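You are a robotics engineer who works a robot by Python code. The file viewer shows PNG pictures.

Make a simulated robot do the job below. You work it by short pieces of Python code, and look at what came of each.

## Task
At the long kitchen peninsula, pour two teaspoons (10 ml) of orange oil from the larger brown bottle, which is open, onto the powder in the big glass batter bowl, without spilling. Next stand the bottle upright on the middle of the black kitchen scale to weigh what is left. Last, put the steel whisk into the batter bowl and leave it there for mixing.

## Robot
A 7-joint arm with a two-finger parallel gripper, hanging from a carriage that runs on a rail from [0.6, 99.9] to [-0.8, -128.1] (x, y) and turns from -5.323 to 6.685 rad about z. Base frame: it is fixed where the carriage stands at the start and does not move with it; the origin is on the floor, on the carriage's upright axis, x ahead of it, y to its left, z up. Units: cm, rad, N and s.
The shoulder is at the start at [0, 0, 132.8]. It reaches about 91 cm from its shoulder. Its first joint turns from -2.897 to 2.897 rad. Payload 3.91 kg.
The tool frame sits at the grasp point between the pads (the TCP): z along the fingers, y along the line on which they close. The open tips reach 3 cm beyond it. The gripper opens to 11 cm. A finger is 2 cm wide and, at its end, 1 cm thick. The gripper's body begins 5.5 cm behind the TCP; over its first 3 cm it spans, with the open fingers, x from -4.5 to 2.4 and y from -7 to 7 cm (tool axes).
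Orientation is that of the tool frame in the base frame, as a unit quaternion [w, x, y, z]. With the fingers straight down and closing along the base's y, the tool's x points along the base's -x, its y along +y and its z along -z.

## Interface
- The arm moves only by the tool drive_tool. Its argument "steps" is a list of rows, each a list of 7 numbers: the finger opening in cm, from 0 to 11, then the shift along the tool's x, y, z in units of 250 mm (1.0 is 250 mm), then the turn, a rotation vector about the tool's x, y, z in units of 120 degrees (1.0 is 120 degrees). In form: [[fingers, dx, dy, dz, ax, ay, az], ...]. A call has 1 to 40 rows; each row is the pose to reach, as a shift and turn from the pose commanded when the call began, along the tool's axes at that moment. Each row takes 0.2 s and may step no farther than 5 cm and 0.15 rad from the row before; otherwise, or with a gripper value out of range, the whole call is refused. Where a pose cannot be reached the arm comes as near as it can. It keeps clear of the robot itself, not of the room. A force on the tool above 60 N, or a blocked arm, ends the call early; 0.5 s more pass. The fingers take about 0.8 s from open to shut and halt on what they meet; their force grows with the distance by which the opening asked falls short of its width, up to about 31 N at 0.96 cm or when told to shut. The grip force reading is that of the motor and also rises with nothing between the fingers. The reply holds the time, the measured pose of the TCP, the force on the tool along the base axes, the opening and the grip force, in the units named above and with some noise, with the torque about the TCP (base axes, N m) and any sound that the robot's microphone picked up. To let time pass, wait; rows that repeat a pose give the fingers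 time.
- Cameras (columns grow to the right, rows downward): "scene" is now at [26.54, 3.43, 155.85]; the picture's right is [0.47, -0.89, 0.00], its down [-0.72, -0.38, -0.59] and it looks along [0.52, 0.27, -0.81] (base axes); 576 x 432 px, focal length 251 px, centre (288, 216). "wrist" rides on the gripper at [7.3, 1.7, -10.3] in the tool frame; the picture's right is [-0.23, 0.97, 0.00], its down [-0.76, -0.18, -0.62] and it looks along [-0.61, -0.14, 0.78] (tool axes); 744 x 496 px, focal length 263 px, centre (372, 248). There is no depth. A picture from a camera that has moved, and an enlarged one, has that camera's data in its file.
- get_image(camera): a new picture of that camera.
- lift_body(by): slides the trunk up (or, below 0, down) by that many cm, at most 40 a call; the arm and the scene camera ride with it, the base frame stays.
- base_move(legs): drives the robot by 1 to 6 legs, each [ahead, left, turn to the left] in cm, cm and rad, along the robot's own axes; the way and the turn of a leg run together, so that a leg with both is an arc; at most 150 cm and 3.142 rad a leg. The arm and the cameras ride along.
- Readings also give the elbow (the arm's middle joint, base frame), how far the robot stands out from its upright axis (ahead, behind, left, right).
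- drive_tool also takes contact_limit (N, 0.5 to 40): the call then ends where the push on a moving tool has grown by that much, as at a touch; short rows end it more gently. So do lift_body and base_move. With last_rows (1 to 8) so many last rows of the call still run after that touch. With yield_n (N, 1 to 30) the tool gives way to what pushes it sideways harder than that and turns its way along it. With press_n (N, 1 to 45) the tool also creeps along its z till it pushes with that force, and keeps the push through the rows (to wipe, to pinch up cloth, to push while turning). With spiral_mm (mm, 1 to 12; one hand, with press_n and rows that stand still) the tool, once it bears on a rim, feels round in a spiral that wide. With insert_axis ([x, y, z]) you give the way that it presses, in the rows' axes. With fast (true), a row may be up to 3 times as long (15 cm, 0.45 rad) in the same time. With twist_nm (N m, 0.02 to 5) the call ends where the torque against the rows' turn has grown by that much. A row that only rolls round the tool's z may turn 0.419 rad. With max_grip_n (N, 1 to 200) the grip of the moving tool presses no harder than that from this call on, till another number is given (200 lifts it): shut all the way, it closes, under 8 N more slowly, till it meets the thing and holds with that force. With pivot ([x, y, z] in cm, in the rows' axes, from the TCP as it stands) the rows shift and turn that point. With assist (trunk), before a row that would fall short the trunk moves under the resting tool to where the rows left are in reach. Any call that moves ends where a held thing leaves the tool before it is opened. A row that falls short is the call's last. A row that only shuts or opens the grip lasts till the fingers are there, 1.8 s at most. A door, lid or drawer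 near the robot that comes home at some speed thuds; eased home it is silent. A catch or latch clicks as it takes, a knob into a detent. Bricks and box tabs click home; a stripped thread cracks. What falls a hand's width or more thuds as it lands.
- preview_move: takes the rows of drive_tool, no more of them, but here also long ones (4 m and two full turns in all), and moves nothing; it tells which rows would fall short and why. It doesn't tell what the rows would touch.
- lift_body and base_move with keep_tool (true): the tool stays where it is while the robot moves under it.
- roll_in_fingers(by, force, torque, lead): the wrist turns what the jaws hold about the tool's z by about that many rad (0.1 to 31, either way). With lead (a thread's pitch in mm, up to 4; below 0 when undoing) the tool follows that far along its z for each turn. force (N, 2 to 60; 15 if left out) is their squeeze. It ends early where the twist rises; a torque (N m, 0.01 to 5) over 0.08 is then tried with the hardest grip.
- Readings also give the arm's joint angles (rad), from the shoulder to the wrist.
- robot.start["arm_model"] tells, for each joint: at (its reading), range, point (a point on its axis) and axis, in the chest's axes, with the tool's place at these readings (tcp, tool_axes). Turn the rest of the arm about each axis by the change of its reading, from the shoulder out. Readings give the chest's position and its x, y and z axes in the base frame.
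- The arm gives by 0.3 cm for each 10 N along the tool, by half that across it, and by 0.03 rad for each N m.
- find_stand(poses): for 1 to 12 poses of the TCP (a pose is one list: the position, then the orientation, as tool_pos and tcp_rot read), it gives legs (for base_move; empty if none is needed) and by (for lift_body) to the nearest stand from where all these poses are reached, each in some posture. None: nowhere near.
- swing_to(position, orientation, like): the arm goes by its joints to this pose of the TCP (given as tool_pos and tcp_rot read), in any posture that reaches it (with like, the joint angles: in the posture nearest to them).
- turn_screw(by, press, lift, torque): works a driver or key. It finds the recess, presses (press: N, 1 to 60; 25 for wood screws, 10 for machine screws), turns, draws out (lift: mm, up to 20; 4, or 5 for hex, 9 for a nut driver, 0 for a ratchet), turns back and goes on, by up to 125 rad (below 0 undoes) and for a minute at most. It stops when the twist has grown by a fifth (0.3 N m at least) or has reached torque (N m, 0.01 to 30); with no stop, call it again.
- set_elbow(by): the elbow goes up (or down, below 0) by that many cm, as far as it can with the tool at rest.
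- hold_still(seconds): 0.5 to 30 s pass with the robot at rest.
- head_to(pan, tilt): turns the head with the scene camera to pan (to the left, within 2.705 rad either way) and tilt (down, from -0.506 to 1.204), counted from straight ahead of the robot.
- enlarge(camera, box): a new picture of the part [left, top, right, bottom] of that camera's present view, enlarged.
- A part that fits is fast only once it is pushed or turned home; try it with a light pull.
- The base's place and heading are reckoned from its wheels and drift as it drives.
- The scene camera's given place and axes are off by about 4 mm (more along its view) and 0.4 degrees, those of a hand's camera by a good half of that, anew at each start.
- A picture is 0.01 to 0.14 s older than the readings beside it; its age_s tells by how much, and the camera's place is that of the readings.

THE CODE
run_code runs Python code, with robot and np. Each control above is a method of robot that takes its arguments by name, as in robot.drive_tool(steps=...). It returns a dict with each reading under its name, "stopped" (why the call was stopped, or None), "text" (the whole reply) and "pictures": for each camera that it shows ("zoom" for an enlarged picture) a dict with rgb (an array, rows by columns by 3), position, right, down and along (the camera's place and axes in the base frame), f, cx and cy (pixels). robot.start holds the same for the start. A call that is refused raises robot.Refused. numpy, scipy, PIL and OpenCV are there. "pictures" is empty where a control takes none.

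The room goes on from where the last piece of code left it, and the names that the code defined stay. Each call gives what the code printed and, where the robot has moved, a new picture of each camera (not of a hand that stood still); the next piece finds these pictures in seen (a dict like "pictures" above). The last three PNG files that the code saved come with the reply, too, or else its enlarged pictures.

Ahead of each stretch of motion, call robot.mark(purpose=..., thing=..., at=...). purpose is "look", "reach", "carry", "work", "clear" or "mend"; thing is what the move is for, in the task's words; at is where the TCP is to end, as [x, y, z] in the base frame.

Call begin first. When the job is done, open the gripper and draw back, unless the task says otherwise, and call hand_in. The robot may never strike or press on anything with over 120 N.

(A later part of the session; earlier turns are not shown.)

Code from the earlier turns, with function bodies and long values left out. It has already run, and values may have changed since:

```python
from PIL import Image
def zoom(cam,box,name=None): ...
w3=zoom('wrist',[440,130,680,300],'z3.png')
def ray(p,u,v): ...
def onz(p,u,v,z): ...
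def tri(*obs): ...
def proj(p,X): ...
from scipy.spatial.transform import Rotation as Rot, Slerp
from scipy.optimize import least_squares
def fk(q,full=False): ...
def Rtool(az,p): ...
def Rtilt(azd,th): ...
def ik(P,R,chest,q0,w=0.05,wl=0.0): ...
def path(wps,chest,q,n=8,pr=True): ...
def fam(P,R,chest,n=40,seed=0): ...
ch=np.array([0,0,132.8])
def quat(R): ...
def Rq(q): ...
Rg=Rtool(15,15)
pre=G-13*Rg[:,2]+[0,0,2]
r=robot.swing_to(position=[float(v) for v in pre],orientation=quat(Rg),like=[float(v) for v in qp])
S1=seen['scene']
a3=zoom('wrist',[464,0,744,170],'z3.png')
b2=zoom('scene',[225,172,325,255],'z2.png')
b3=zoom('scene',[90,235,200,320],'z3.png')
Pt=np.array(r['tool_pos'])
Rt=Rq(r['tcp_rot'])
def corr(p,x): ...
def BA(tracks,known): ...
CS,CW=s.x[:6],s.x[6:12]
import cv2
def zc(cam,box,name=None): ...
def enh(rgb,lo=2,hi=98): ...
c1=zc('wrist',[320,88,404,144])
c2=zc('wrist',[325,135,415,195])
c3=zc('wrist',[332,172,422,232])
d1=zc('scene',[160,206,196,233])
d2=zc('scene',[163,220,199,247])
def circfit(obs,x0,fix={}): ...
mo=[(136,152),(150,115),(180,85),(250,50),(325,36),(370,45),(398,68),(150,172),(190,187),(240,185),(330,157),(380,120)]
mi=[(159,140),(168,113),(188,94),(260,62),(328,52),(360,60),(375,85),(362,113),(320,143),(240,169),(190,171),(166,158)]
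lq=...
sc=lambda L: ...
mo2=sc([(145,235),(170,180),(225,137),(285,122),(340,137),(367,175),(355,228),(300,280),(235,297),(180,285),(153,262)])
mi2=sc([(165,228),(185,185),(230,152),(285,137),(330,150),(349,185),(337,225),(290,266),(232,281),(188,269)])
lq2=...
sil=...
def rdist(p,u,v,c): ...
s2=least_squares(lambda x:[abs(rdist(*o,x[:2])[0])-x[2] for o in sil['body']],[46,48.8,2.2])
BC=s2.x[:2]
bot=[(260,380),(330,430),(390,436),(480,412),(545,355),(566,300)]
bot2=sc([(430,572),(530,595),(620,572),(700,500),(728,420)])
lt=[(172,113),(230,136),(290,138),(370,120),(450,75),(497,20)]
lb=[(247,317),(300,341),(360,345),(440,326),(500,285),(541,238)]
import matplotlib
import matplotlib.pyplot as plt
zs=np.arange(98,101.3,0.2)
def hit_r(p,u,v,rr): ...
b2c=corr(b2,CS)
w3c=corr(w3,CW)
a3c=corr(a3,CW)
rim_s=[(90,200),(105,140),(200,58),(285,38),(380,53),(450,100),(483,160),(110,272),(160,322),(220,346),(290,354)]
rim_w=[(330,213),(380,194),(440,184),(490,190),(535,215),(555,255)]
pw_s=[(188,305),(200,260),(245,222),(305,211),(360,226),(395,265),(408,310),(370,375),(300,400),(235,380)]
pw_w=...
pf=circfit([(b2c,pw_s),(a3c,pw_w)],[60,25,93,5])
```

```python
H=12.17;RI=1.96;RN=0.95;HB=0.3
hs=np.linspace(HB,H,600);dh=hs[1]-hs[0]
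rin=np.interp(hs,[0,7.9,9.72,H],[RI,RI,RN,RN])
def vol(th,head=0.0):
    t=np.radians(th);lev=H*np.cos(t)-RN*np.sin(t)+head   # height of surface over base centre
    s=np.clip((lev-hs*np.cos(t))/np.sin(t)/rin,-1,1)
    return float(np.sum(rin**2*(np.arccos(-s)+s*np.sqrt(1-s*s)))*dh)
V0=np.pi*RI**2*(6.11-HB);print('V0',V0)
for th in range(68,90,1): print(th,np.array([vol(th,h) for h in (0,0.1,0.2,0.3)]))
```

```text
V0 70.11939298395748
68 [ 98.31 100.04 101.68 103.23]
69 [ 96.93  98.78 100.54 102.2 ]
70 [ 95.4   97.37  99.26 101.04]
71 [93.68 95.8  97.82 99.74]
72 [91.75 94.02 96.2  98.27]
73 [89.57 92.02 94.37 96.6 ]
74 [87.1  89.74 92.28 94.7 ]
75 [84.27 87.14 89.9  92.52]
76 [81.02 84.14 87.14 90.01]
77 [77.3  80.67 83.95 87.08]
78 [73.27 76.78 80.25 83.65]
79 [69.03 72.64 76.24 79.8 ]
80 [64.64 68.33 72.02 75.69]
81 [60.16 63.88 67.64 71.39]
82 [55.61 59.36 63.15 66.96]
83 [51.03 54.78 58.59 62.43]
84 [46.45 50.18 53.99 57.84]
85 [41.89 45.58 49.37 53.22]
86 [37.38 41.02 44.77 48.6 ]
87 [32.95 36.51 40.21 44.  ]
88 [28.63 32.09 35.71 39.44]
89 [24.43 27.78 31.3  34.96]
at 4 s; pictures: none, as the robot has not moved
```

```python
from scipy.interpolate import CubicSpline, PchipInterpolator
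from scipy.spatial.transform import RotationSpline
CMD=[np.array(pre,float),Rg.copy()]
def rows_of(poses):
    P0,R0=CMD
    return [[float(w)]+[float(v) for v in R0.T@(np.array(P)-P0)/25]+[float(v) for v in Rot.from_matrix(R0.T@R).as_rotvec()/np.radians(120)] for P,R,w in poses]
def ease(t): return t*t*(3-2*t)
def spline(wps,n,w0):
    Ps=np.array([CMD[0]]+[w[0] for w in wps],float);Rs=Rot.from_matrix([CMD[1]]+[w[1] for w in wps]);ws=[w0]+[w[2] for w in wps]
    d=np.linalg.norm(np.diff(Ps,axis=0),axis=1)+20*(Rs[:-1].inv()*Rs[1:]).magnitude()+1e-6
    s=np.r_[0,np.cumsum(d)]/d.sum();t=ease(np.arange(1,n+1)/n)
    P=PchipInterpolator(s,Ps)(t);R=(RotationSpline(s,Rs)(t) if len(wps)>1 else Slerp(s,Rs)(t)).as_matrix();w=np.interp(t,s,ws)
    return list(zip(P,R,w))
def short(r):
    print({k:r[k] for k in ('stopped','clock','tool_pos','force','torque','width','grasp_force','joint angles','elbow','trunk travel left (down, up)') if k in r})
def drive(poses,**kw):
    r=robot.drive_tool(steps=rows_of(poses),**kw)
    if r['stopped'] is None: CMD[0],CMD[1]=np.array(poses[-1][0],float),poses[-1][1]
    else: CMD[0],CMD[1]=np.array(r['tool_pos']),Rq(r['tcp_rot']);print(r['text'])
    return r
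def prev(poses): print(robot.preview_move(steps=rows_of(poses))['text'])
Rg=Rtool(15,20);HG=4.3
G=np.array([BC[0],BC[1],91+HG])-0.3*Rg[:,2]
ps=spline([(G-6*Rg[:,2]+[0,0,0.5],Rg,8.5),(G,Rg,7.5)],10,11)
prev(ps)
# whole later path, preview only
Bowl=np.array([60.15,25.55])
for azp,psi in((-15,70),(-20,60),(-10,68)):
    Ru=Rtool(azp,20);az=azp+psi;d=np.array([np.cos(np.radians(az)),np.sin(np.radians(az)),0])
    lipT=Rg.T@(np.array([BC[0],BC[1],91+H])-G)+Ru.T@(RN*d)
    def pose(th,z,off=1.0):
        R=Rtilt(az,th)@Ru;return (np.r_[Bowl,z]+off*d-R@lipT,R,0)
    q,e=ik(G,Rg,ch,r['joint angles'],0.05,0.02)
    path([('up',G+[0,0,16],Rg)]+[(str(t),*pose(t,z)[:2]) for t,z in ((0,119),(40,116),(70,112),(84,110.3))],ch,q)
    prev([(G,Rg,0),(G+[0,0,16],Rg,0)]+[pose(t,z) for t,z in ((0,119),(40,116),(70,112),(84,110.3))])
```

```text
every row is in reach
up [-0.43  0.65 -0.84  1.63  2.61  1.38  0.98] err 0.00 elbow [ 20.14  12.3  105.94] wrist [ 27.16  43.84 118.41]
0 [-0.26  0.55 -0.52  1.63  2.4   1.4   0.92] err 0.00 elbow [ 20.08   7.21 104.1 ] wrist [ 41.3   30.66 118.24]
40 [-0.38  0.58 -0.37  1.6   2.31  1.7   0.24] err 0.00 elbow [ 20.33   9.52 104.97] wrist [ 42.04  31.72 120.32]
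70 [-0.54  0.62 -0.18  1.46  2.07  1.79 -0.21] err 0.00 elbow [ 19.87  12.73 105.93] wrist [ 43.77  34.18 118.91]
84 [-0.7   0.65  0.04  1.36  1.87  1.75 -0.42] err 0.00 elbow [ 18.81  15.58 106.69] wrist [ 44.78  35.63 117.81]
every row is in reach
up [-0.43  0.65 -0.84  1.63  2.61  1.38  0.98] err 0.00 elbow [ 20.14  12.3  105.94] wrist [ 27.16  43.84 118.41]
0 [-0.3   0.58 -0.5   1.57  2.35  1.46  0.98] err 0.00 elbow [ 20.7    8.3  104.85] wrist [ 41.82  32.27 118.24]
40 [-0.48  0.65 -0.26  1.52  2.31  1.83  0.3 ] err 0.00 elbow [ 21.13  12.13 106.63] wrist [ 43.37  33.57 122.31]
70 [-0.7   0.75  0.06  1.31  2.02  1.93 -0.15] err 0.00 elbow [ 20.72  17.16 109.24] wrist [ 46.68  36.35 121.81]
84 [-0.87  0.85  0.39  1.15  1.72  1.86 -0.35] err 0.00 elbow [ 19.64  21.25 111.79] wrist [ 48.59  37.95 120.88]
every row is in reach
up [-0.43  0.65 -0.84  1.63  2.61  1.38  0.98] err 0.00 elbow [ 20.14  12.3  105.94] wrist [ 27.16  43.84 118.41]
0 [-0.21  0.52 -0.54  1.68  2.47  1.33  0.85] err 0.00 elbow [ 19.47   6.16 103.45] wrist [ 40.93  28.99 118.24]
40 [-0.33  0.56 -0.41  1.66  2.38  1.67  0.19] err 0.00 elbow [ 20.22   8.39 104.53] wrist [ 41.69  30.22 120.73]
70 [-0.49  0.6  -0.23  1.51  2.14  1.77 -0.26] err 0.00 elbow [ 20.    11.64 105.54] wrist [ 43.43  33.   119.51]
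84 [-0.65  0.63 -0.02  1.41  1.94  1.74 -0.47] err 0.00 elbow [ 19.    14.55 106.23] wrist [ 44.45  34.63 118.45]
every row is in reach
at 4 s; pictures: scene, wrist
```

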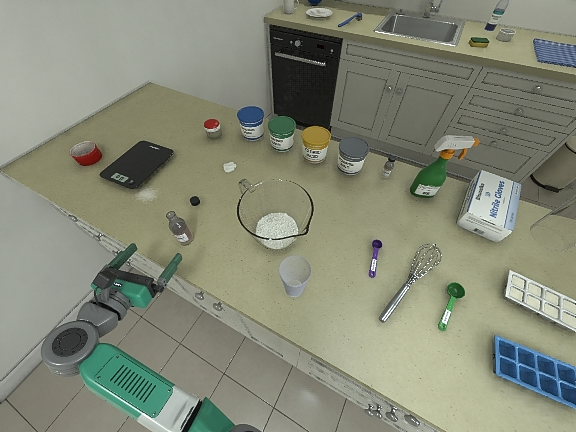

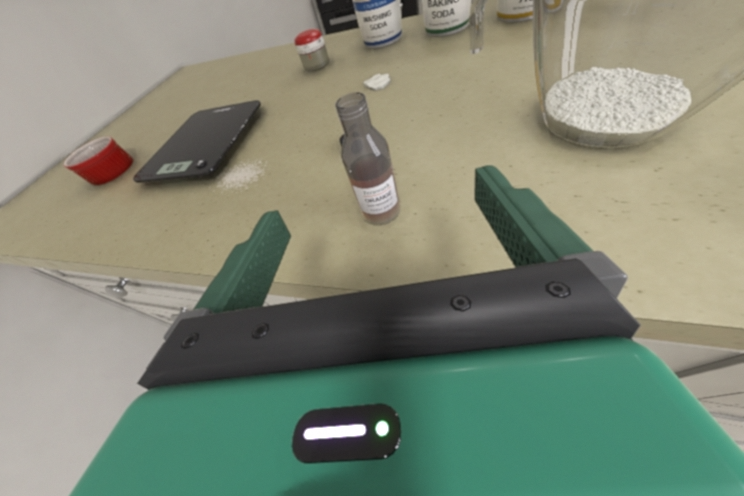

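```python
robot.mark(purpose='reach',thing='larger brown bottle of orange oil',at=[float(v) for v in G])
r=drive(ps);short(r);print(G,Rot.from_matrix(Rq(r['tcp_rot'])@Rg.T).as_rotvec(degrees=True))
W=corr(r['pictures']['wrist'],CW)
def circ(c,rad,ax=(0,0,1),n=72):
    ax=np.array(ax,float);u=np.cross(ax,[1,0.1,0.2]);u/=np.linalg.norm(u);v=np.cross(ax,u);a=np.linspace(0,2*np.pi,n)
    return np.array(c)+rad*(np.outer(np.cos(a),u)+np.outer(np.sin(a),v))
def draw(p,curves,name,e=False,dots=True):
    im=np.ascontiguousarray(enh(p['rgb']) if e else p['rgb']).copy()
    for X,col in curves:
        for u,v in proj(p,X):
            if abs(u)<5000 and abs(v)<5000: cv2.circle(im,(int(u*16),int(v*16)),16,col,-1,cv2.LINE_AA,4)
    Image.fromarray(im).save(name)
g1=zc('wrist',[220,20,560,300])
draw(g1,[(circ([*BC,91+H],1.17),(255,0,0)),(circ([*BC,97.11],RI),(0,255,0)),(circ([*BC,96.41],2.22),(0,0,255))],'z1.png')
```

```text
{'stopped': None, 'clock': 7.0, 'tool_pos': [45.8, 48.94, 95.37], 'force': [-0.2, 0.4, -0.3], 'torque': [0.02, 0.0, -0.01], 'width': 7.48, 'grasp_force': 0.1, 'joint angles': [-0.326, 0.611, -1.138, 1.326, 2.515, 1.18, 1.377], 'elbow': [19.34, 10.1, 104.56], 'trunk travel left (down, up)': [-25.0, 33.0]}
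[45.78 48.82 95.4 ] [-0.13  0.04  0.21]
Traceback (most recent call last):
  File "code21", line 4, in <module>
    W=corr(r['pictures']['wrist'],CW)
           ~~~~~~~~~~~~~^^^^^^^^^
KeyError: 'wrist'
at 7 s; pictures: scene, wrist
```

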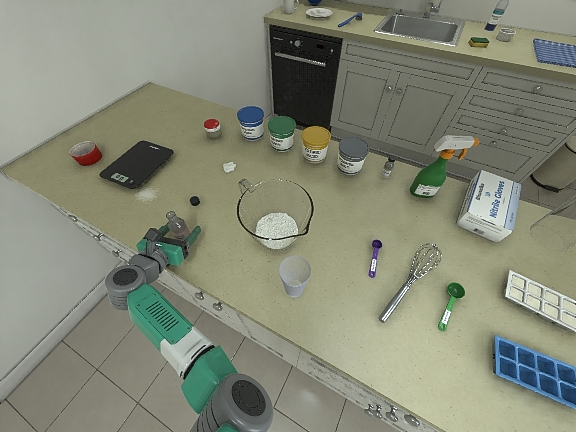

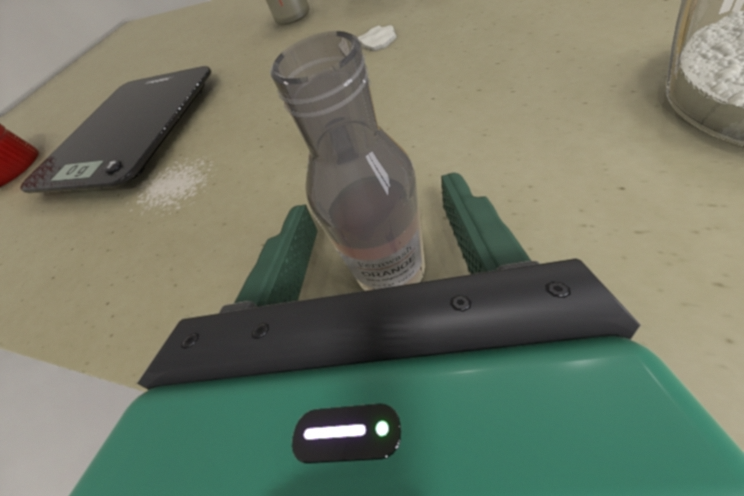

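```python
def circ(c,rad,ax=(0,0,1),n=72):
    ax=np.array(ax,float);u=np.cross(ax,[1,0.1,0.2]);u/=np.linalg.norm(u);v=np.cross(ax,u);a=np.linspace(0,2*np.pi,n)
    return np.array(c)+rad*(np.outer(np.cos(a),u)+np.outer(np.sin(a),v))
def draw(p,curves,name,e=False,dots=True):
    im=np.ascontiguousarray(enh(p['rgb']) if e else p['rgb']).copy()
    for X,col in curves:
        for u,v in proj(p,X):
            if abs(u)<5000 and abs(v)<5000: cv2.circle(im,(int(u*16),int(v*16)),16,col,-1,cv2.LINE_AA,4)
    Image.fromarray(im).save(name)
g1=zc('wrist',[220,20,560,300])
draw(g1,[(circ([*BC,91+H],1.17),(255,0,0)),(circ([*BC,97.11],RI),(0,255,0)),(circ([*BC,96.41],2.22),(0,0,255))],'z1.png')
g2=zc('wrist',[290,160,440,280]);Image.fromarray(enh(g2['rgb'])).save('z2.png')
g3=zc('wrist',[255,20,395,120]);Image.fromarray(enh(g3['rgb'])).save('z3.png')
```

```text
at 7 s; pictures: z1.png, z2.png, z3.png
```

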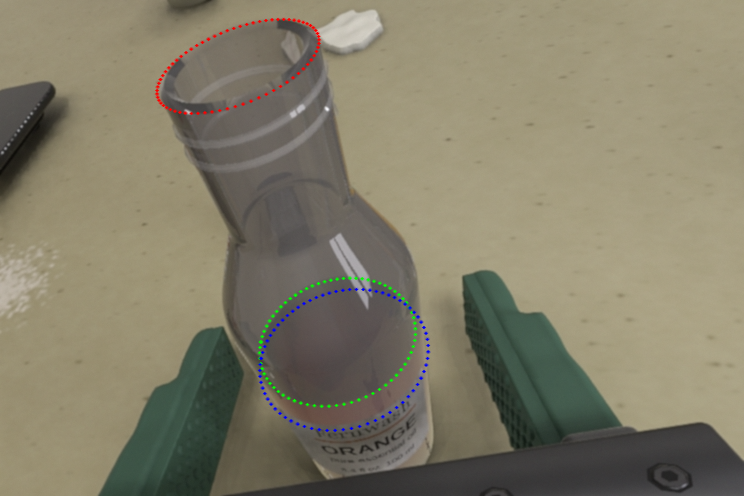

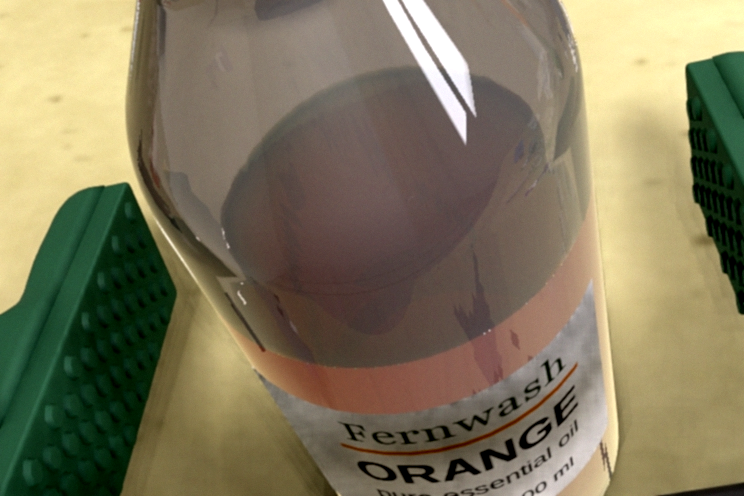

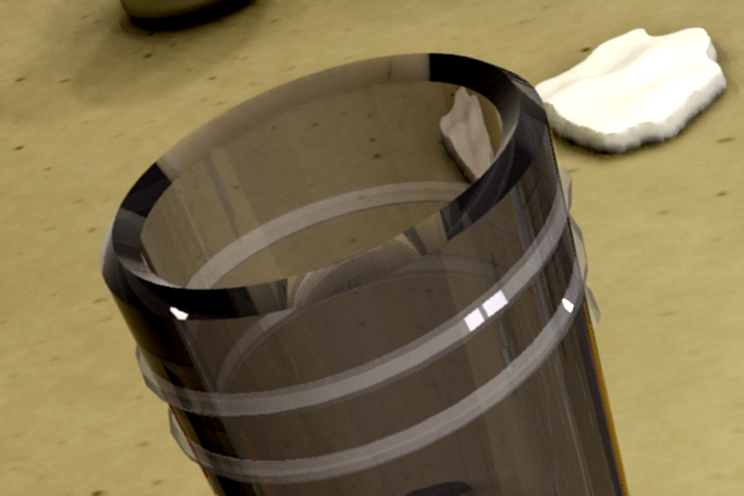

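```python
r=drive([(G,Rg,0)],max_grip_n=25);short(r)
Pg,Rgm=np.array(r['tool_pos']),Rq(r['tcp_rot'])
ref_w=zc('wrist',[290,160,440,280]);Image.fromarray(enh(ref_w['rgb'])).save('z2.png')
g1=zc('wrist',[220,20,560,300])
draw(g1,[(circ([*BC,91+H],1.17),(255,0,0)),(circ([*BC,97.11],RI),(0,255,0)),(circ([*BC,96.41],2.22),(0,0,255))],'z1.png')
ref_s=zc('scene',[150,200,210,250],'z3.png')
```

```text
{'stopped': None, 'clock': 8.5, 'tool_pos': [45.8, 48.94, 95.37], 'force': [-0.8, 0.8, 0.1], 'torque': [0.05, 0.01, -0.02], 'width': 4.32, 'grasp_force': 25.4, 'joint angles': [-0.326, 0.611, -1.138, 1.326, 2.515, 1.18, 1.377], 'elbow': [19.34, 10.1, 104.56], 'trunk travel left (down, up)': [-25.0, 33.0]}
at 9 s; pictures: scene, wrist, z2.png, z1.png, z3.png
```

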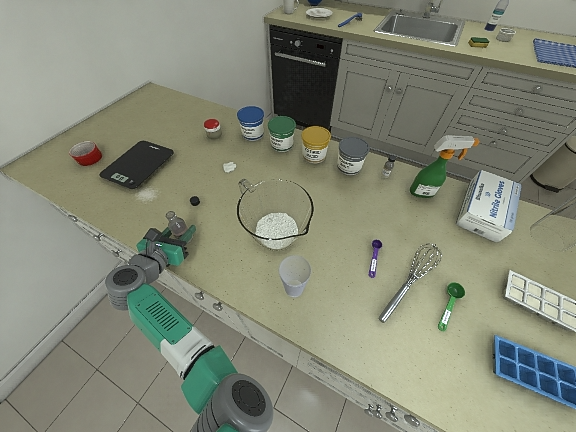

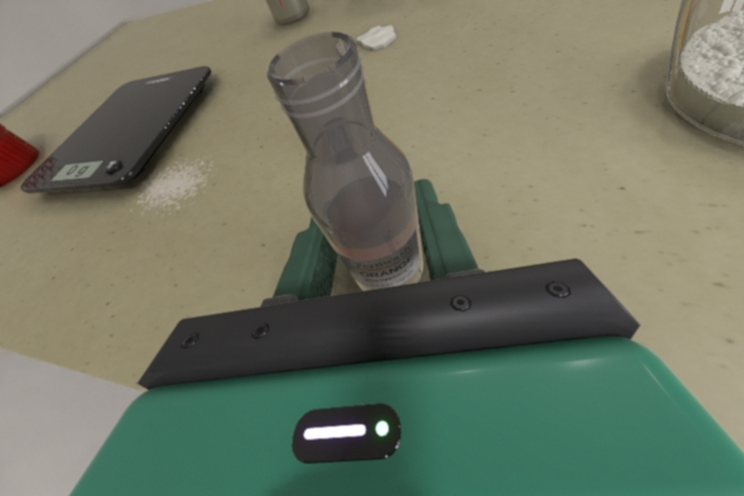

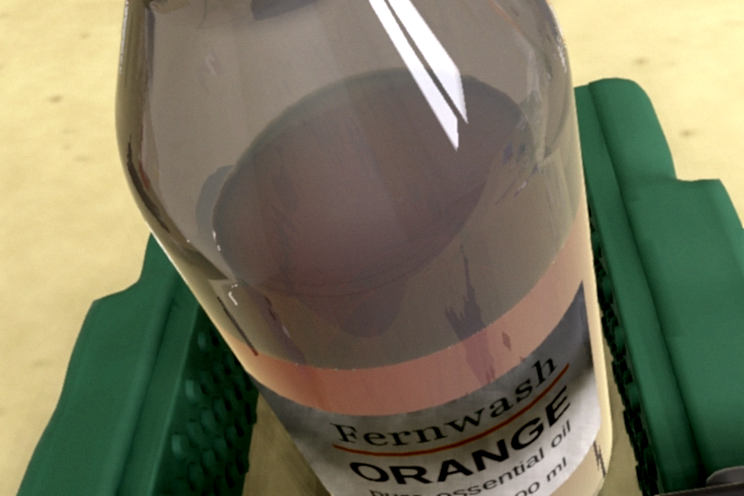

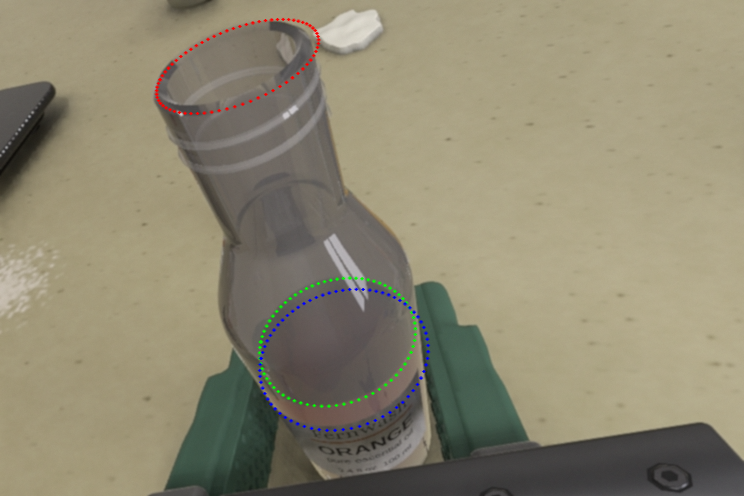

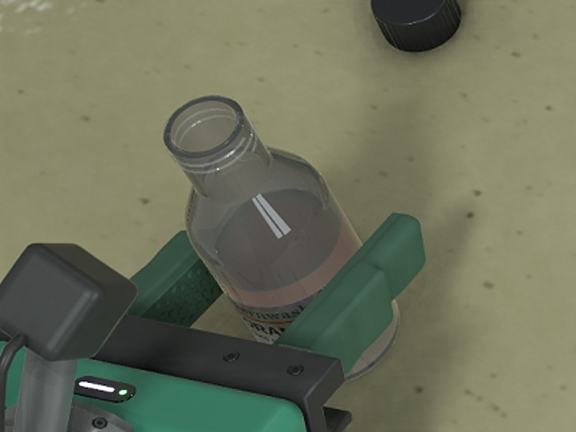

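```python
def onplane(p,u,v,P,n):
    o,d=ray(p,u,v);return o+d*((P-o)@n)/(d@n)
b3c=corr(b3,CS)
for uv in [(335,225),(300,260),(285,270),(20,255),(78,175)]:
    print(Rt.T@(onplane(b3c,*uv,Pt+Rt[:,0]*2.2,Rt[:,0])-Pt))
# bottle in tool frame
yT=Rgm[:,1];B0=np.r_[BC,91.0];B0=B0-yT*((B0-Pg)@yT)
BT=Rgm.T@(B0-Pg);AT=Rgm.T@[0,0,1.];print('base in tool',BT,'axis',AT)
azp,psi=-15,70;AZ=azp+psi;D=np.array([np.cos(np.radians(AZ)),np.sin(np.radians(AZ)),0])
Ru=Rtool(azp,20)
Ru=Rot.align_vectors([[0,0,1.]],[Ru@AT])[0].as_matrix()@Ru
lipT=BT+H*AT+Ru.T@(RN*D)
def pose(th,z,off=1.0):
    R=Rtilt(AZ,th)@Ru;return (np.r_[Bowl,z]+off*D-R@lipT,R,0)
def box(x,y,z,n=7): return np.array(np.meshgrid(np.linspace(*x,n),np.linspace(*y,2*n),np.linspace(*z,n))).reshape(3,-1).T
def handpts(w): return np.vstack([box((-4.5,2.4),(-7,7),(-8.5,-5.5)),box((-4.5,2.6),(-8,8),(-12,-8.5)),box((-1,1),(w/2,w/2+2),(-5.5,3)),box((-1,1),(-w/2-2,-w/2),(-5.5,3)),box((5.5,10.5),(-1,4.5),(-14,-9)),box((-5,5),(-5,5),(-26,-12))])
botT=np.vstack([circ(BT+h*AT,np.interp(h,[0,7.9,9.72,H],[2.2,2.2,1.2,1.2]),AT,24) for h in np.linspace(0,H,13)])
wall=np.array([(np.interp(z,[91,93.3,104.3],[5.8,6.6,9.9]),z) for z in np.linspace(91,104.3,30)])
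def clr_bowl(X):
    rz=np.c_[np.linalg.norm(X[:,:2]-Bowl,axis=1),X[:,2]]
    return np.min(np.linalg.norm(rz[:,None]-wall[None],axis=2))
def report(ps,w,extra=None):
    hp=handpts(w)
    for P,R,_ in ps:
        Xh=P+hp@R.T;s='%s tilt %.0f hand %.1f minz %.1f'%(P,np.degrees(np.arccos(np.clip((R@AT)[2],-1,1))),clr_bowl(Xh),Xh[:,2].min())
        if extra is not None: Xb=P+extra@R.T;s+=' load %.1f minz %.1f'%(clr_bowl(Xb),Xb[:,2].min())
        print(s)
LZ=110.8
wps=[(G+[0.1,-0.3,5],Rg,0),(np.array([48.5,42,110.5]),Rtool(5,20),0),(np.array([54,28,113.3]),Rtilt(AZ,12)@Rtool(-10,20),0),pose(45,116.2),pose(70,112.6)]
ps=spline(wps,36,0);report(ps,4.3,botT);prev(ps)
report([pose(t,LZ+max(0,81-t)*0.16) for t in (74,77,80,82,84,86)],4.3,botT)
```

```text
[ 2.2   5.87 -5.67]
[ 2.2   5.57 -7.48]
[ 2.2   5.3  -8.03]
[ 2.2  -4.87 -9.97]
[ 2.2  -5.66 -6.11]
base in tool [-4.02 -0.    1.72] axis [ 0.94  0.   -0.34]
[45.78 48.82 95.58] tilt 0 hand 13.6 minz 93.2 load 16.1 minz 91.2
[45.78 48.82 96.1 ] tilt 0 hand 13.5 minz 93.8 load 15.9 minz 91.7
[45.79 48.79 96.94] tilt 0 hand 13.2 minz 94.6 load 15.7 minz 92.6
[45.81 48.73 98.05] tilt 0 hand 12.9 minz 95.7 load 15.4 minz 93.7
[45.84 48.63 99.34] tilt 0 hand 12.7 minz 97.0 load 15.2 minz 95.0
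[ 45.89  48.49 100.68] tilt 0 hand 12.6 minz 98.3 load 14.9 minz 96.3
[ 46.01  48.18 102.13] tilt 0 hand 12.2 minz 99.8 load 14.5 minz 97.8
[ 46.23  47.61 103.74] tilt 0 hand 11.3 minz 101.4 load 13.9 minz 99.4
[ 46.56  46.78 105.43] tilt 0 hand 10.4 minz 103.1 load 13.0 minz 101.1
[ 47.    45.71 107.11] tilt 0 hand 9.4 minz 104.7 load 11.9 minz 102.7
[ 47.52  44.44 108.64] tilt 0 hand 8.4 minz 106.2 load 10.5 minz 104.3
[ 48.07  43.06 109.87] tilt 0 hand 7.5 minz 107.5 load 9.1 minz 105.5
[ 48.63  41.67 110.64] tilt 0 hand 6.7 minz 108.3 load 7.8 minz 106.3
[ 49.27  40.05 111.23] tilt 0 hand 6.0 minz 108.9 load 6.4 minz 106.8
[ 50.    38.15 111.78] tilt 1 hand 5.8 minz 109.4 load 5.0 minz 107.4
[ 50.8   36.07 112.26] tilt 2 hand 6.1 minz 109.8 load 4.0 minz 107.8
[ 51.63  33.92 112.68] tilt 4 hand 6.5 minz 110.2 load 3.9 minz 108.2
[ 52.45  31.83 112.99] tilt 6 hand 6.3 minz 110.4 load 4.1 minz 108.4
[ 53.21  29.92 113.2 ] tilt 8 hand 6.3 minz 110.4 load 4.4 minz 108.6
[ 53.87  28.32 113.3 ] tilt 11 hand 6.8 minz 110.3 load 4.7 minz 108.6
[ 54.45  27.   113.24] tilt 15 hand 7.3 minz 110.0 load 5.0 minz 108.4
[ 55.05  25.76 113.03] tilt 19 hand 6.2 minz 109.6 load 5.2 minz 108.2
[ 55.63  24.63 112.71] tilt 23 hand 5.2 minz 109.0 load 5.1 minz 107.8
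[ 56.14  23.62 112.36] tilt 28 hand 4.2 minz 108.4 load 5.0 minz 107.4
[ 56.54  22.77 112.01] tilt 33 hand 3.5 minz 107.8 load 4.7 minz 107.1
[ 56.82  22.08 111.71] tilt 38 hand 3.0 minz 107.2 load 4.3 minz 106.9
[ 56.95  21.57 111.48] tilt 43 hand 2.6 minz 106.8 load 4.0 minz 106.7
[ 56.96  21.2  111.34] tilt 48 hand 2.3 minz 106.5 load 3.6 minz 106.7
[ 56.89  20.9  111.22] tilt 52 hand 2.1 minz 106.3 load 3.2 minz 106.8
[ 56.78  20.65 111.12] tilt 57 hand 2.0 minz 106.1 load 3.0 minz 106.8
[ 56.64  20.47 111.05] tilt 61 hand 2.0 minz 105.9 load 2.8 minz 106.9
[ 56.49  20.35 110.99] tilt 64 hand 2.1 minz 105.9 load 2.8 minz 107.0
[ 56.36  20.27 110.94] tilt 67 hand 2.1 minz 105.8 load 2.8 minz 107.1
[ 56.24  20.23 110.92] tilt 68 hand 2.1 minz 105.8 load 2.9 minz 107.2
[ 56.17  20.21 110.9 ] tilt 70 hand 2.1 minz 105.8 load 3.0 minz 107.3
[ 56.14  20.2  110.89] tilt 70 hand 2.1 minz 105.8 load 3.0 minz 107.3
every row is in reach
[ 56.08  20.12 110.75] tilt 74 hand 2.0 minz 105.6 load 3.1 minz 107.4
[ 56.06  20.08 110.68] tilt 77 hand 1.9 minz 105.6 load 3.3 minz 107.5
[ 56.04  20.06 110.61] tilt 80 hand 1.8 minz 105.6 load 3.4 minz 107.6
[ 56.03  20.05 110.73] tilt 82 hand 2.0 minz 105.8 load 3.7 minz 107.9
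[ 56.04  20.05 111.  ] tilt 84 hand 2.2 minz 106.0 load 4.1 minz 108.3
[ 56.04  20.06 111.28] tilt 86 hand 2.3 minz 106.3 load 4.5 minz 108.7
at 9 s; pictures: scene, wrist
```

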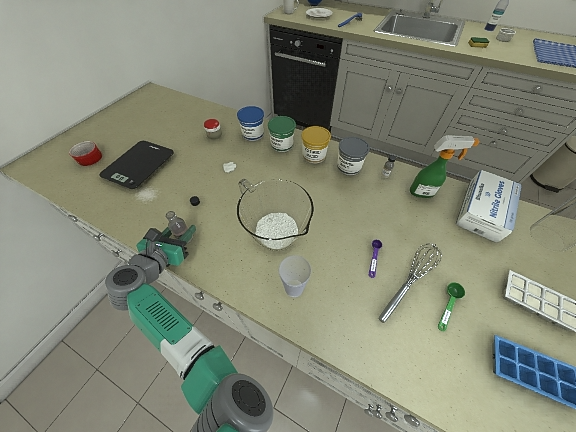

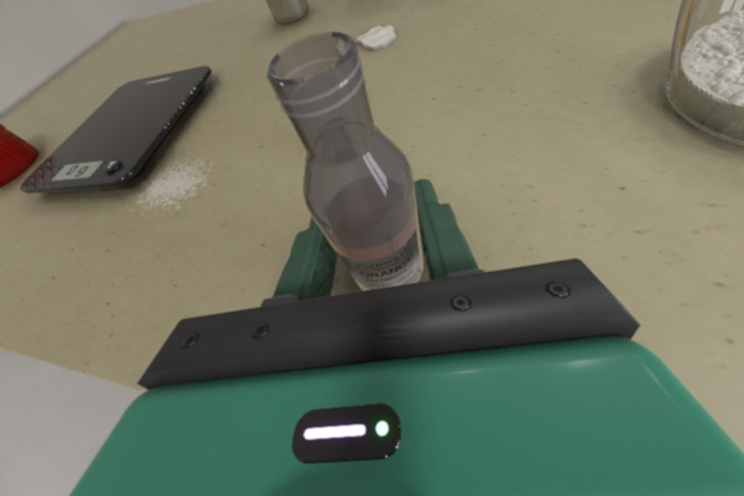

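```python
robot.mark(purpose='carry',thing='bottle of orange oil over the batter bowl',at=[float(v) for v in ps[-1][0]])
r=drive(ps);short(r)
def tilt(r): return float(np.degrees(np.arccos((Rq(r['tcp_rot'])@AT)[2])))
print('tilt',tilt(r))
h1=zc('wrist',[220,20,560,300])
P,R=np.array(r['tool_pos']),Rq(r['tcp_rot'])
draw(h1,[(circ(P+R@(BT+H*AT),1.17,R@AT),(255,0,0)),(circ(P+R@(BT+5.41*AT),2.22,R@AT),(0,0,255))],'z1.png')
h2=zc('scene',[220,170,330,270],'z2.png')
```

```text
{'stopped': None, 'clock': 16.1, 'tool_pos': [56.15, 20.31, 110.9], 'force': [-0.1, 0.3, -0.9], 'torque': [0.06, -0.11, -0.03], 'width': 2.26, 'grasp_force': 23.4, 'joint angles': [-0.443, 0.642, -0.326, 1.461, 2.138, 1.847, -0.197], 'elbow': [21.29, 11.31, 106.22], 'trunk travel left (down, up)': [-25.0, 33.0]}
tilt 70.07666231666848
at 17 s; pictures: scene, wrist, z1.png, z2.png
```

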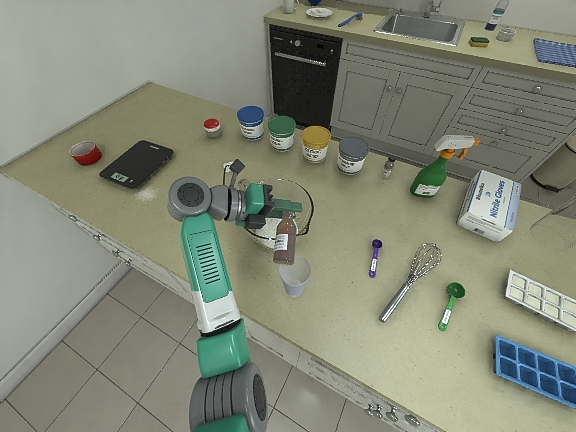

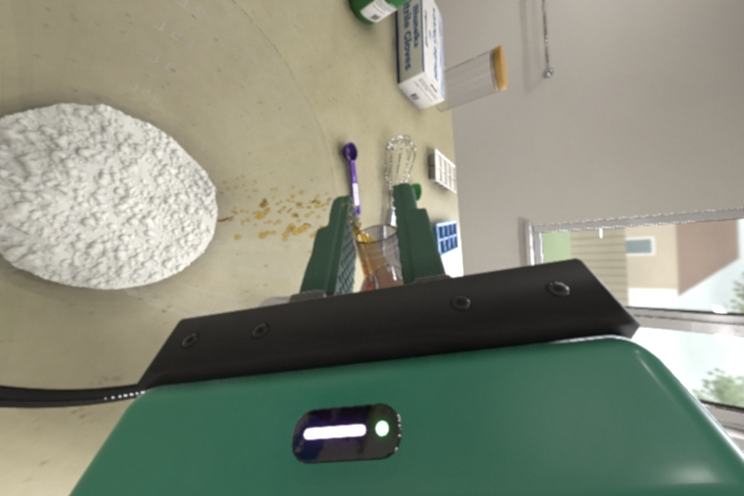

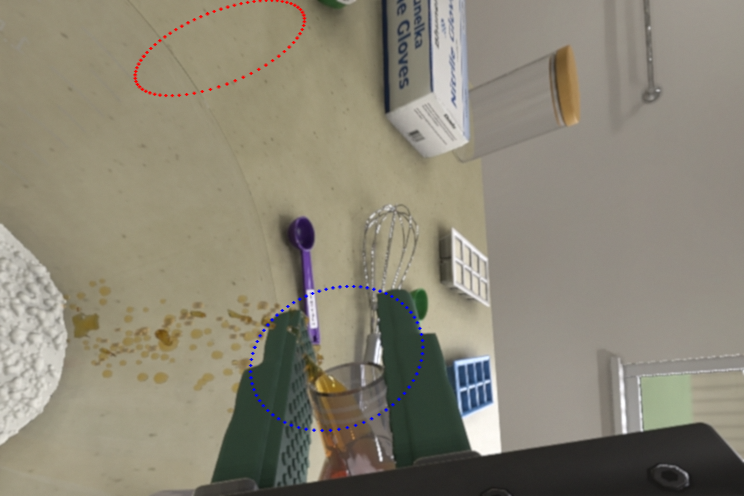

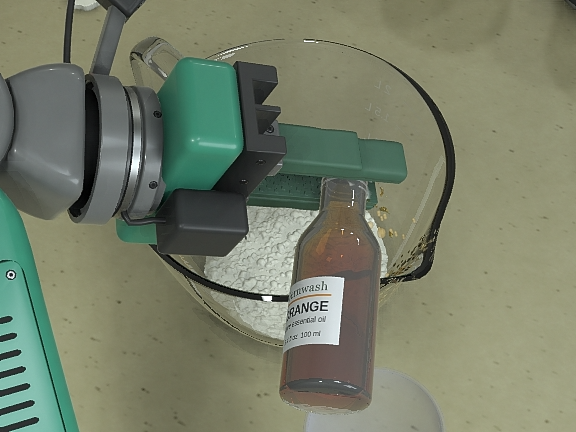

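```python
P0=CMD[0].copy()
ps=[(P0+[0,0,dz],Rtilt(AZ,t)@Ru,0) for t,dz in ((62.5,1.0),(54.5,2.3),(46.5,3.7),(40,5.0),(36,5.8),(35,6.0))]
robot.mark(purpose='mend',thing='slipped bottle of orange oil',at=[float(v) for v in ps[-1][0]])
r=drive(ps);short(r)
h3=zc('wrist',[290,160,470,300],'z1.png')
h4=zc('scene',[220,160,340,290],'z2.png')
```

```text
{'stopped': None, 'clock': 18.2, 'tool_pos': [56.13, 20.22, 116.89], 'force': [0.0, 0.2, -2.2], 'torque': [0.02, -0.07, -0.02], 'width': 2.26, 'grasp_force': 23.8, 'joint angles': [-0.469, 0.599, -0.211, 1.752, 2.267, 1.721, 0.12], 'elbow': [20.01, 10.83, 105.34], 'trunk travel left (down, up)': [-25.0, 33.0]}
at 19 s; pictures: scene, wrist, z1.png, z2.png
```

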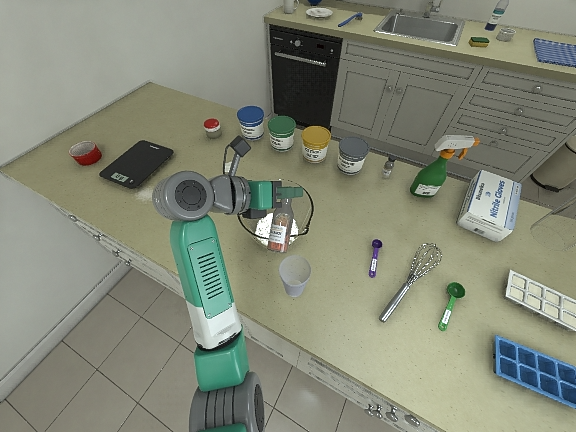

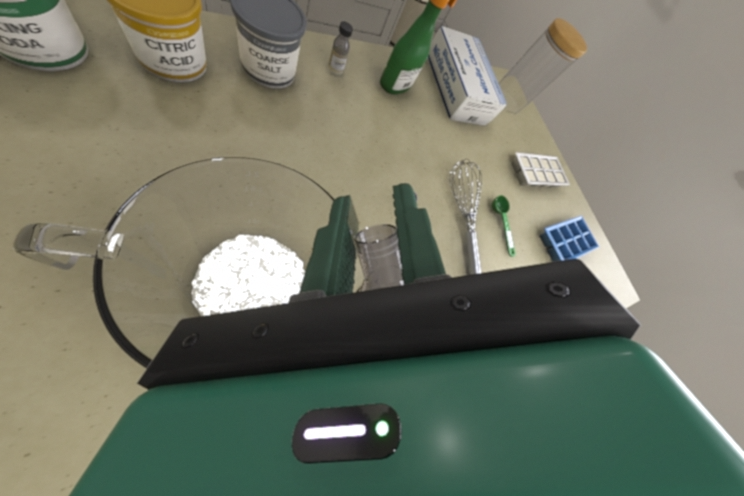

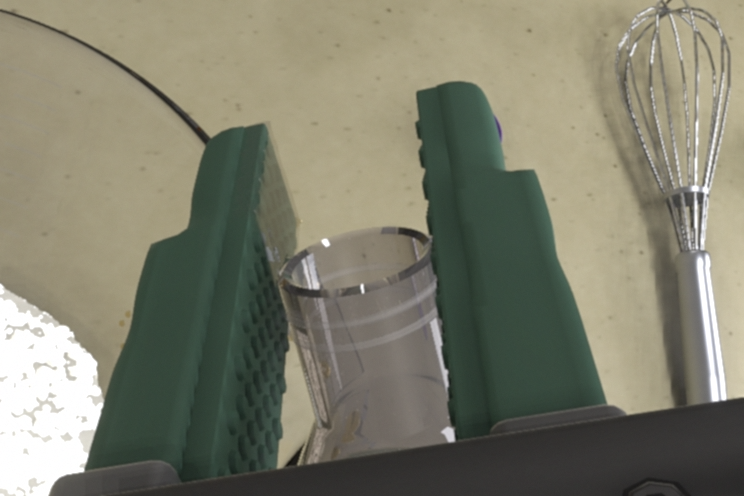

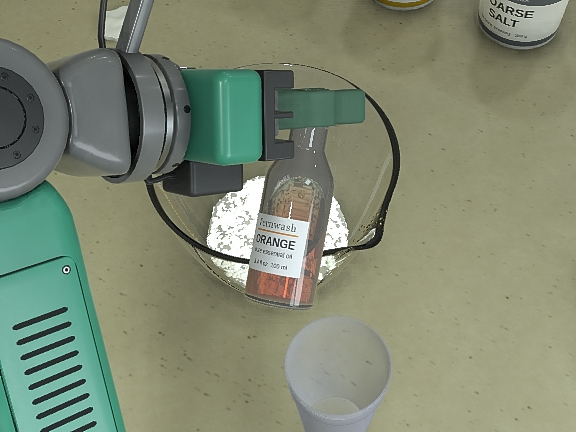

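```python
h5=zc('scene',[250,190,320,260],'z1.png')
h6=zc('scene',[262,205,306,256]);Image.fromarray(cv2.resize(h6['rgb'],None,fx=1.6,fy=1.6,interpolation=cv2.INTER_CUBIC)).save('z2.png')
h7=zc('scene',[270,205,350,275],'z3.png')
```

```text
at 23 s; pictures: z1.png, z2.png, z3.png
```

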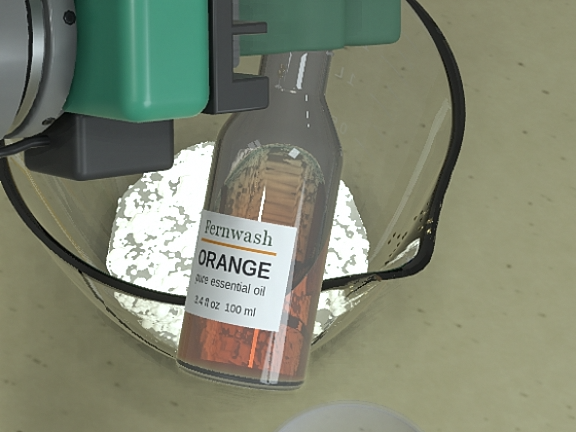

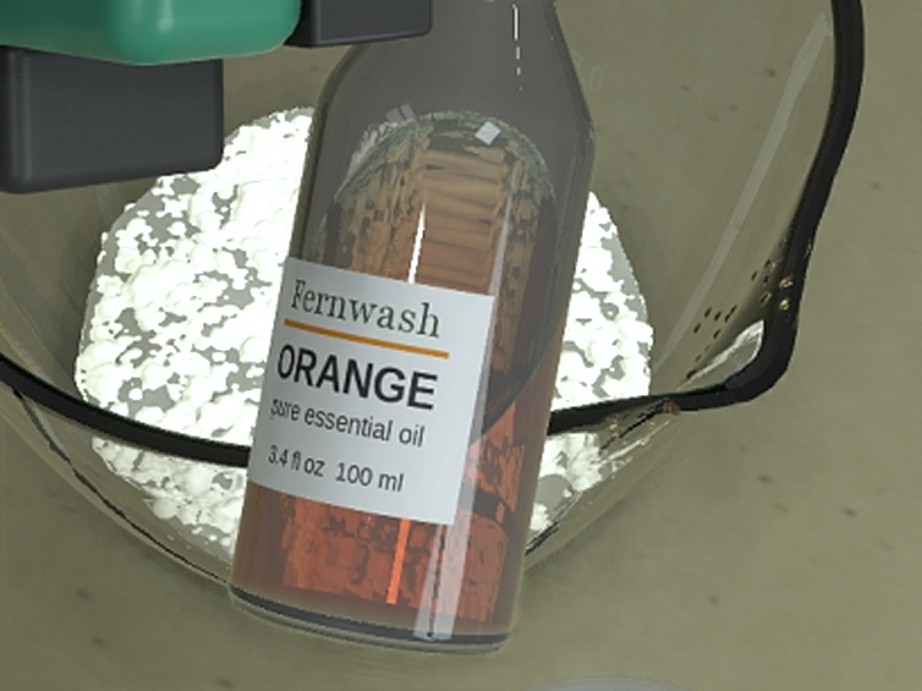

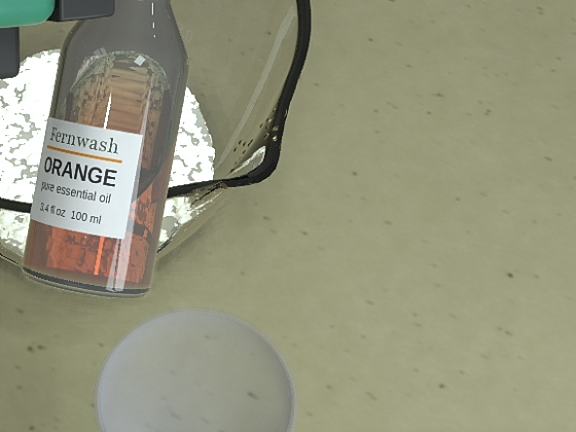

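```python
P,R=np.array(r['tool_pos']),Rq(r['tcp_rot'])
s16=lambda L:[(u/1.6,v/1.6) for u,v in L]
mo3=[(278,275),(300,250),(350,232),(400,226),(432,238),(425,265),(380,287),(330,297),(295,293)]
silb=s16([(308,140),(290,240),(235,560),(593,170),(560,350),(520,600)])
base=s16([(250,610),(300,632),(400,652),(490,652)])
ltop=s16([(290,259),(390,278),(493,296)]);lbot=s16([(252,484),(350,510),(453,525)])
def axv(x): a=np.array([x[3],x[4],1.0]);return a/np.linalg.norm(a)
def cylhit(p,u,v,M,a,rr,far=False):
    o,d=ray(p,u,v);w=o-M;dp=d-a*(d@a);wp=w-a*(w@a);A=dp@dp;B=2*wp@dp;C=wp@wp-rr*rr
    t=(-B+(1 if far else -1)*np.sqrt(max(B*B-4*A*C,0)))/(2*A);return o+t*d
def linedist(p,u,v,M,a):
    o,d=ray(p,u,v);n=np.cross(d,a);return abs((o-M)@n)/np.linalg.norm(n)
def fres(x):
    M=x[:3];a=axv(x);res=[]
    for uv in mo3: res.append((np.linalg.norm(onplane(h3,*uv,M,a)-M)-1.17)*0.5)
    for uv in [(290,330),(316,425),(440,330),(449,400)]: res.append(linedist(h3,*uv,M,a)-1.17)
    for uv in silb: res.append(linedist(h6,*uv,M,a)-2.18)
    for L,h in((ltop,5.41),(lbot,2.05)):
        for uv in L: res.append((cylhit(h6,*uv,M,a,2.22)-M)@a+H-h)
    return res
sb=least_squares(fres,[55.4,19.8,116.3,1.2,0.3]);M=sb.x[:3];a=axv(sb.x)
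print(M,a,'tilt',np.degrees(np.arccos(a[2])),'in tool',R.T@(M-P),R.T@a,sb.fun)
for uv in s16([(460,112),(400,122),(520,135),(555,200),(340,190)]): X=cylhit(h6,*uv,M,a,RI,True);print('far',X,H+(X[2]-M[2])/a[2])
for uv in s16([(557,330),(540,370),(505,415),(472,450)]): X=cylhit(h6,*uv,M,a,RI);print('near',X,H+(X[2]-M[2])/a[2])
h8=zc('scene',[250,190,320,260])
draw(h8,[(circ(M-(H-h)*a,rr,a),c) for h,rr,c in((H,1.17,(255,0,0)),(5.41,2.22,(0,0,255)),(2.05,2.22,(0,0,255)),(0.1,2.17,(255,0,0)))],'z1.png')
h9=zc('wrist',[290,160,470,300],'z2.png')
```

```text
[ 56.36  19.92 116.36] [0.78 0.21 0.59] tilt 54.168252016114074 in tool [-0.32 -0.07  0.56] [0.97 0.02 0.23] [-0.05 -0.01  0.02  0.07  0.04  0.02 -0.01 -0.01 -0.04 -0.08 -0.11 -0.08
 -0.14  0.03  0.03 -0.02 -0.03 -0.03  0.06 -0.03  0.04  0.04 -0.1  -0.05
 -0.02]
far [ 54.12  19.64 112.36] 5.328930475431475
far [ 53.44  20.34 112.46] 5.499818962440747
far [ 54.17  18.59 112.34] 5.301545771937199
far [ 53.34  17.54 112.3 ] 5.226363401357056
far [ 51.92  20.57 112.36] 5.331152885154207
near [ 51.4   16.5  111.99] 4.69948615971619
near [ 50.62  16.38 112.02] 4.7543210638320765
near [ 49.54  16.41 112.27] 5.1842232604959815
near [ 48.78  16.56 112.26] 5.164475772676214
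at 23 s; pictures: z1.png, z2.png
```

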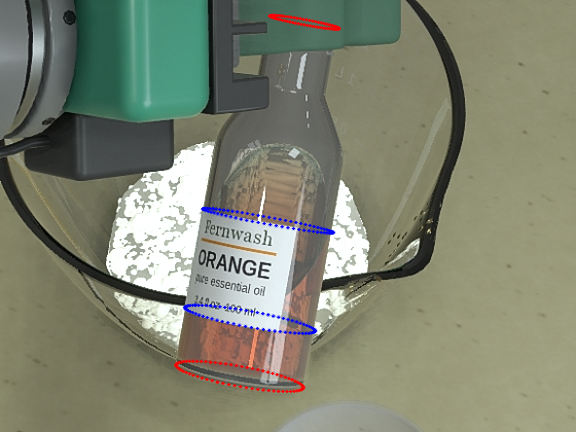

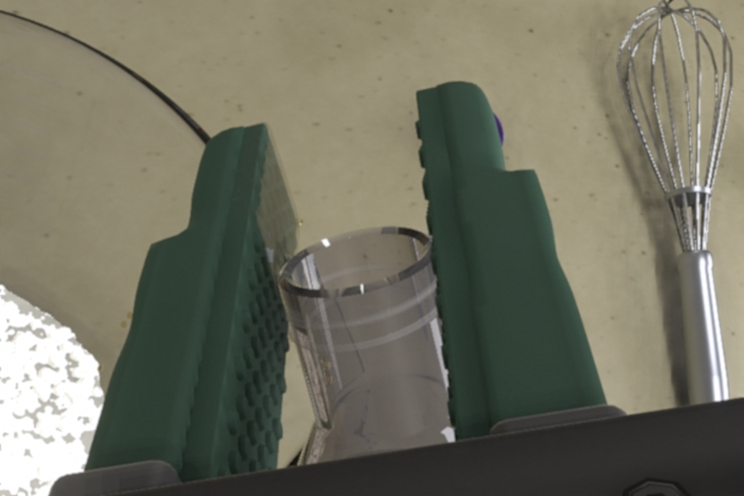

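```python
MT=R.T@(M-P);AT=R.T@a;BT=MT-H*AT
botT=np.vstack([circ(BT+h*AT,np.interp(h,[0,7.9,9.72,H],[2.2,2.2,1.2,1.2]),AT,24) for h in np.linspace(0,H,13)])
def Rup(az):
    R0=Rtool(az,-13.4);return Rot.align_vectors([[0,0,1.]],[R0@AT])[0].as_matrix()@R0
R1=Rup(0)
Rm=Slerp([0,1],Rot.from_matrix([CMD[1],R1]))
wps=[(np.array([56,23,119.3]),Rm(0.45).as_matrix(),0),(np.array([54.5,31,119.8]),Rm(0.9).as_matrix(),0),(np.array([52.5,38.5,119.5]),R1,0)]
ps=spline(wps,22,0);report(ps,2.3,botT)
q=path([(str(i),w[0],w[1]) for i,w in enumerate(wps)],ch,np.array(r['joint angles']))
path([('scale',[62,84.5,105.6],Rup(5))],np.array([0,45,132.8]),q)
prev(ps)
```

```text
[ 56.14  20.23 116.95] tilt 54 hand 8.3 minz 112.6 load 5.2 minz 107.4
[ 56.14  20.32 117.13] tilt 52 hand 8.4 minz 112.7 load 5.0 minz 107.4
[ 56.14  20.47 117.4 ] tilt 50 hand 8.6 minz 112.9 load 4.8 minz 107.4
[ 56.13  20.71 117.76] tilt 47 hand 8.9 minz 113.2 load 4.4 minz 107.4
[ 56.11  21.06 118.17] tilt 44 hand 9.1 minz 113.4 load 3.9 minz 107.4
[ 56.09  21.51 118.59] tilt 40 hand 9.4 minz 113.7 load 3.4 minz 107.4
[ 56.06  22.08 118.97] tilt 36 hand 9.7 minz 114.0 load 3.1 minz 107.4
[ 56.02  22.74 119.24] tilt 31 hand 9.8 minz 114.1 load 3.1 minz 107.3
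[ 55.95  23.53 119.38] tilt 27 hand 9.9 minz 114.1 load 3.4 minz 107.1
[ 55.82  24.49 119.51] tilt 22 hand 9.9 minz 114.1 load 3.7 minz 107.0
[ 55.62  25.62 119.61] tilt 18 hand 10.0 minz 114.1 load 3.7 minz 107.0
[ 55.37  26.9  119.69] tilt 14 hand 10.2 minz 113.5 load 3.7 minz 107.0
[ 55.09  28.27 119.76] tilt 10 hand 10.4 minz 112.4 load 3.5 minz 107.1
[ 54.78  29.69 119.79] tilt 7 hand 10.4 minz 111.5 load 3.3 minz 107.2
[ 54.48  31.11 119.8 ] tilt 5 hand 10.4 minz 110.7 load 3.1 minz 107.2
[ 54.13  32.59 119.78] tilt 4 hand 10.4 minz 110.2 load 3.0 minz 107.3
[ 53.73  34.1  119.73] tilt 3 hand 10.3 minz 109.8 load 3.0 minz 107.3
[ 53.34  35.52 119.66] tilt 2 hand 10.3 minz 109.4 load 3.0 minz 107.2
[ 53.    36.74 119.6 ] tilt 1 hand 10.2 minz 109.1 load 3.1 minz 107.2
[ 52.73  37.68 119.55] tilt 1 hand 10.3 minz 108.9 load 3.4 minz 107.2
[ 52.56  38.29 119.51] tilt 0 hand 10.3 minz 108.7 load 3.8 minz 107.1
[ 52.5  38.5 119.5] tilt 0 hand 10.3 minz 108.7 load 3.9 minz 107.1
0 [-0.55  0.44 -0.12  1.91  2.25  1.29  0.33] err 0.00 elbow [ 15.48  10.03 102.17] wrist [ 36.45  27.52 123.48]
1 [-0.62  0.36 -0.16  1.81  1.97  0.88  0.85] err 0.00 elbow [ 12.68   9.71 100.8 ] wrist [ 34.22  31.59 116.84]
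2 [-0.72  0.43 -0.2   1.63  1.75  0.91  1.11] err 0.00 elbow [ 13.31  12.58 102.09] wrist [ 32.53  38.41 114.86]
scale [-0.58  0.57 -0.29  1.01  1.38  0.75  1.81] err 0.00 elbow [ 18.12  57.99 104.85] wrist [ 42.12  82.67 100.96]
every row is in reach
at 23 s; pictures: scene, wrist
```

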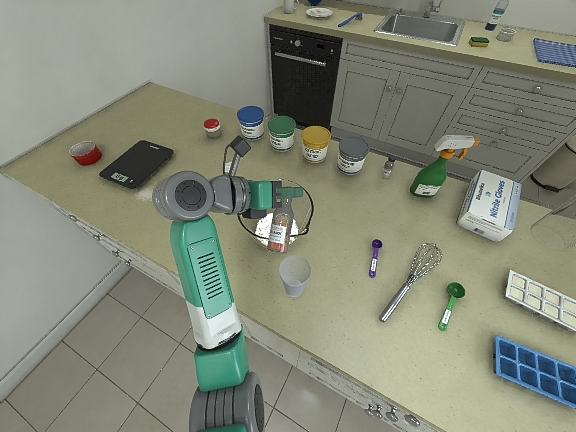

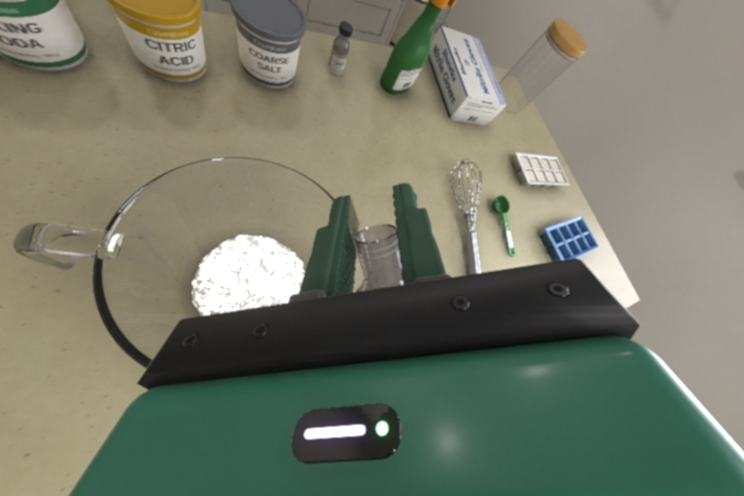

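```python
robot.mark(purpose='carry',thing='bottle of orange oil, upright and clear of the bowl',at=[float(v) for v in ps[-1][0]])
r=drive(ps);short(r)
P,R=np.array(r['tool_pos']),Rq(r['tcp_rot'])
c=proj(corr(S1,CS),P+R@(BT+6*AT));print(c)
k1=zc('scene',[int(c[0]-40),int(c[1]-32),int(c[0]+40),int(c[1]+28)],'z1.png')
k2=zc('wrist',[290,160,470,300],'z2.png')
k3=zc('scene',[225,172,345,275],'z3.png')
```

```text
{'stopped': None, 'clock': 28.2, 'tool_pos': [52.56, 38.52, 119.73], 'force': [-0.4, 0.2, -1.8], 'torque': [-0.01, -0.02, 0.02], 'width': 2.26, 'grasp_force': 23.7, 'joint angles': [-0.585, 0.456, -0.377, 1.63, 1.805, 0.974, 1.121], 'elbow': [15.35, 11.34, 102.48], 'trunk travel left (down, up)': [-25.0, 33.0]}
[209.6  183.28]
at 28 s; pictures: scene, wrist, z1.png, z2.png, z3.png
```

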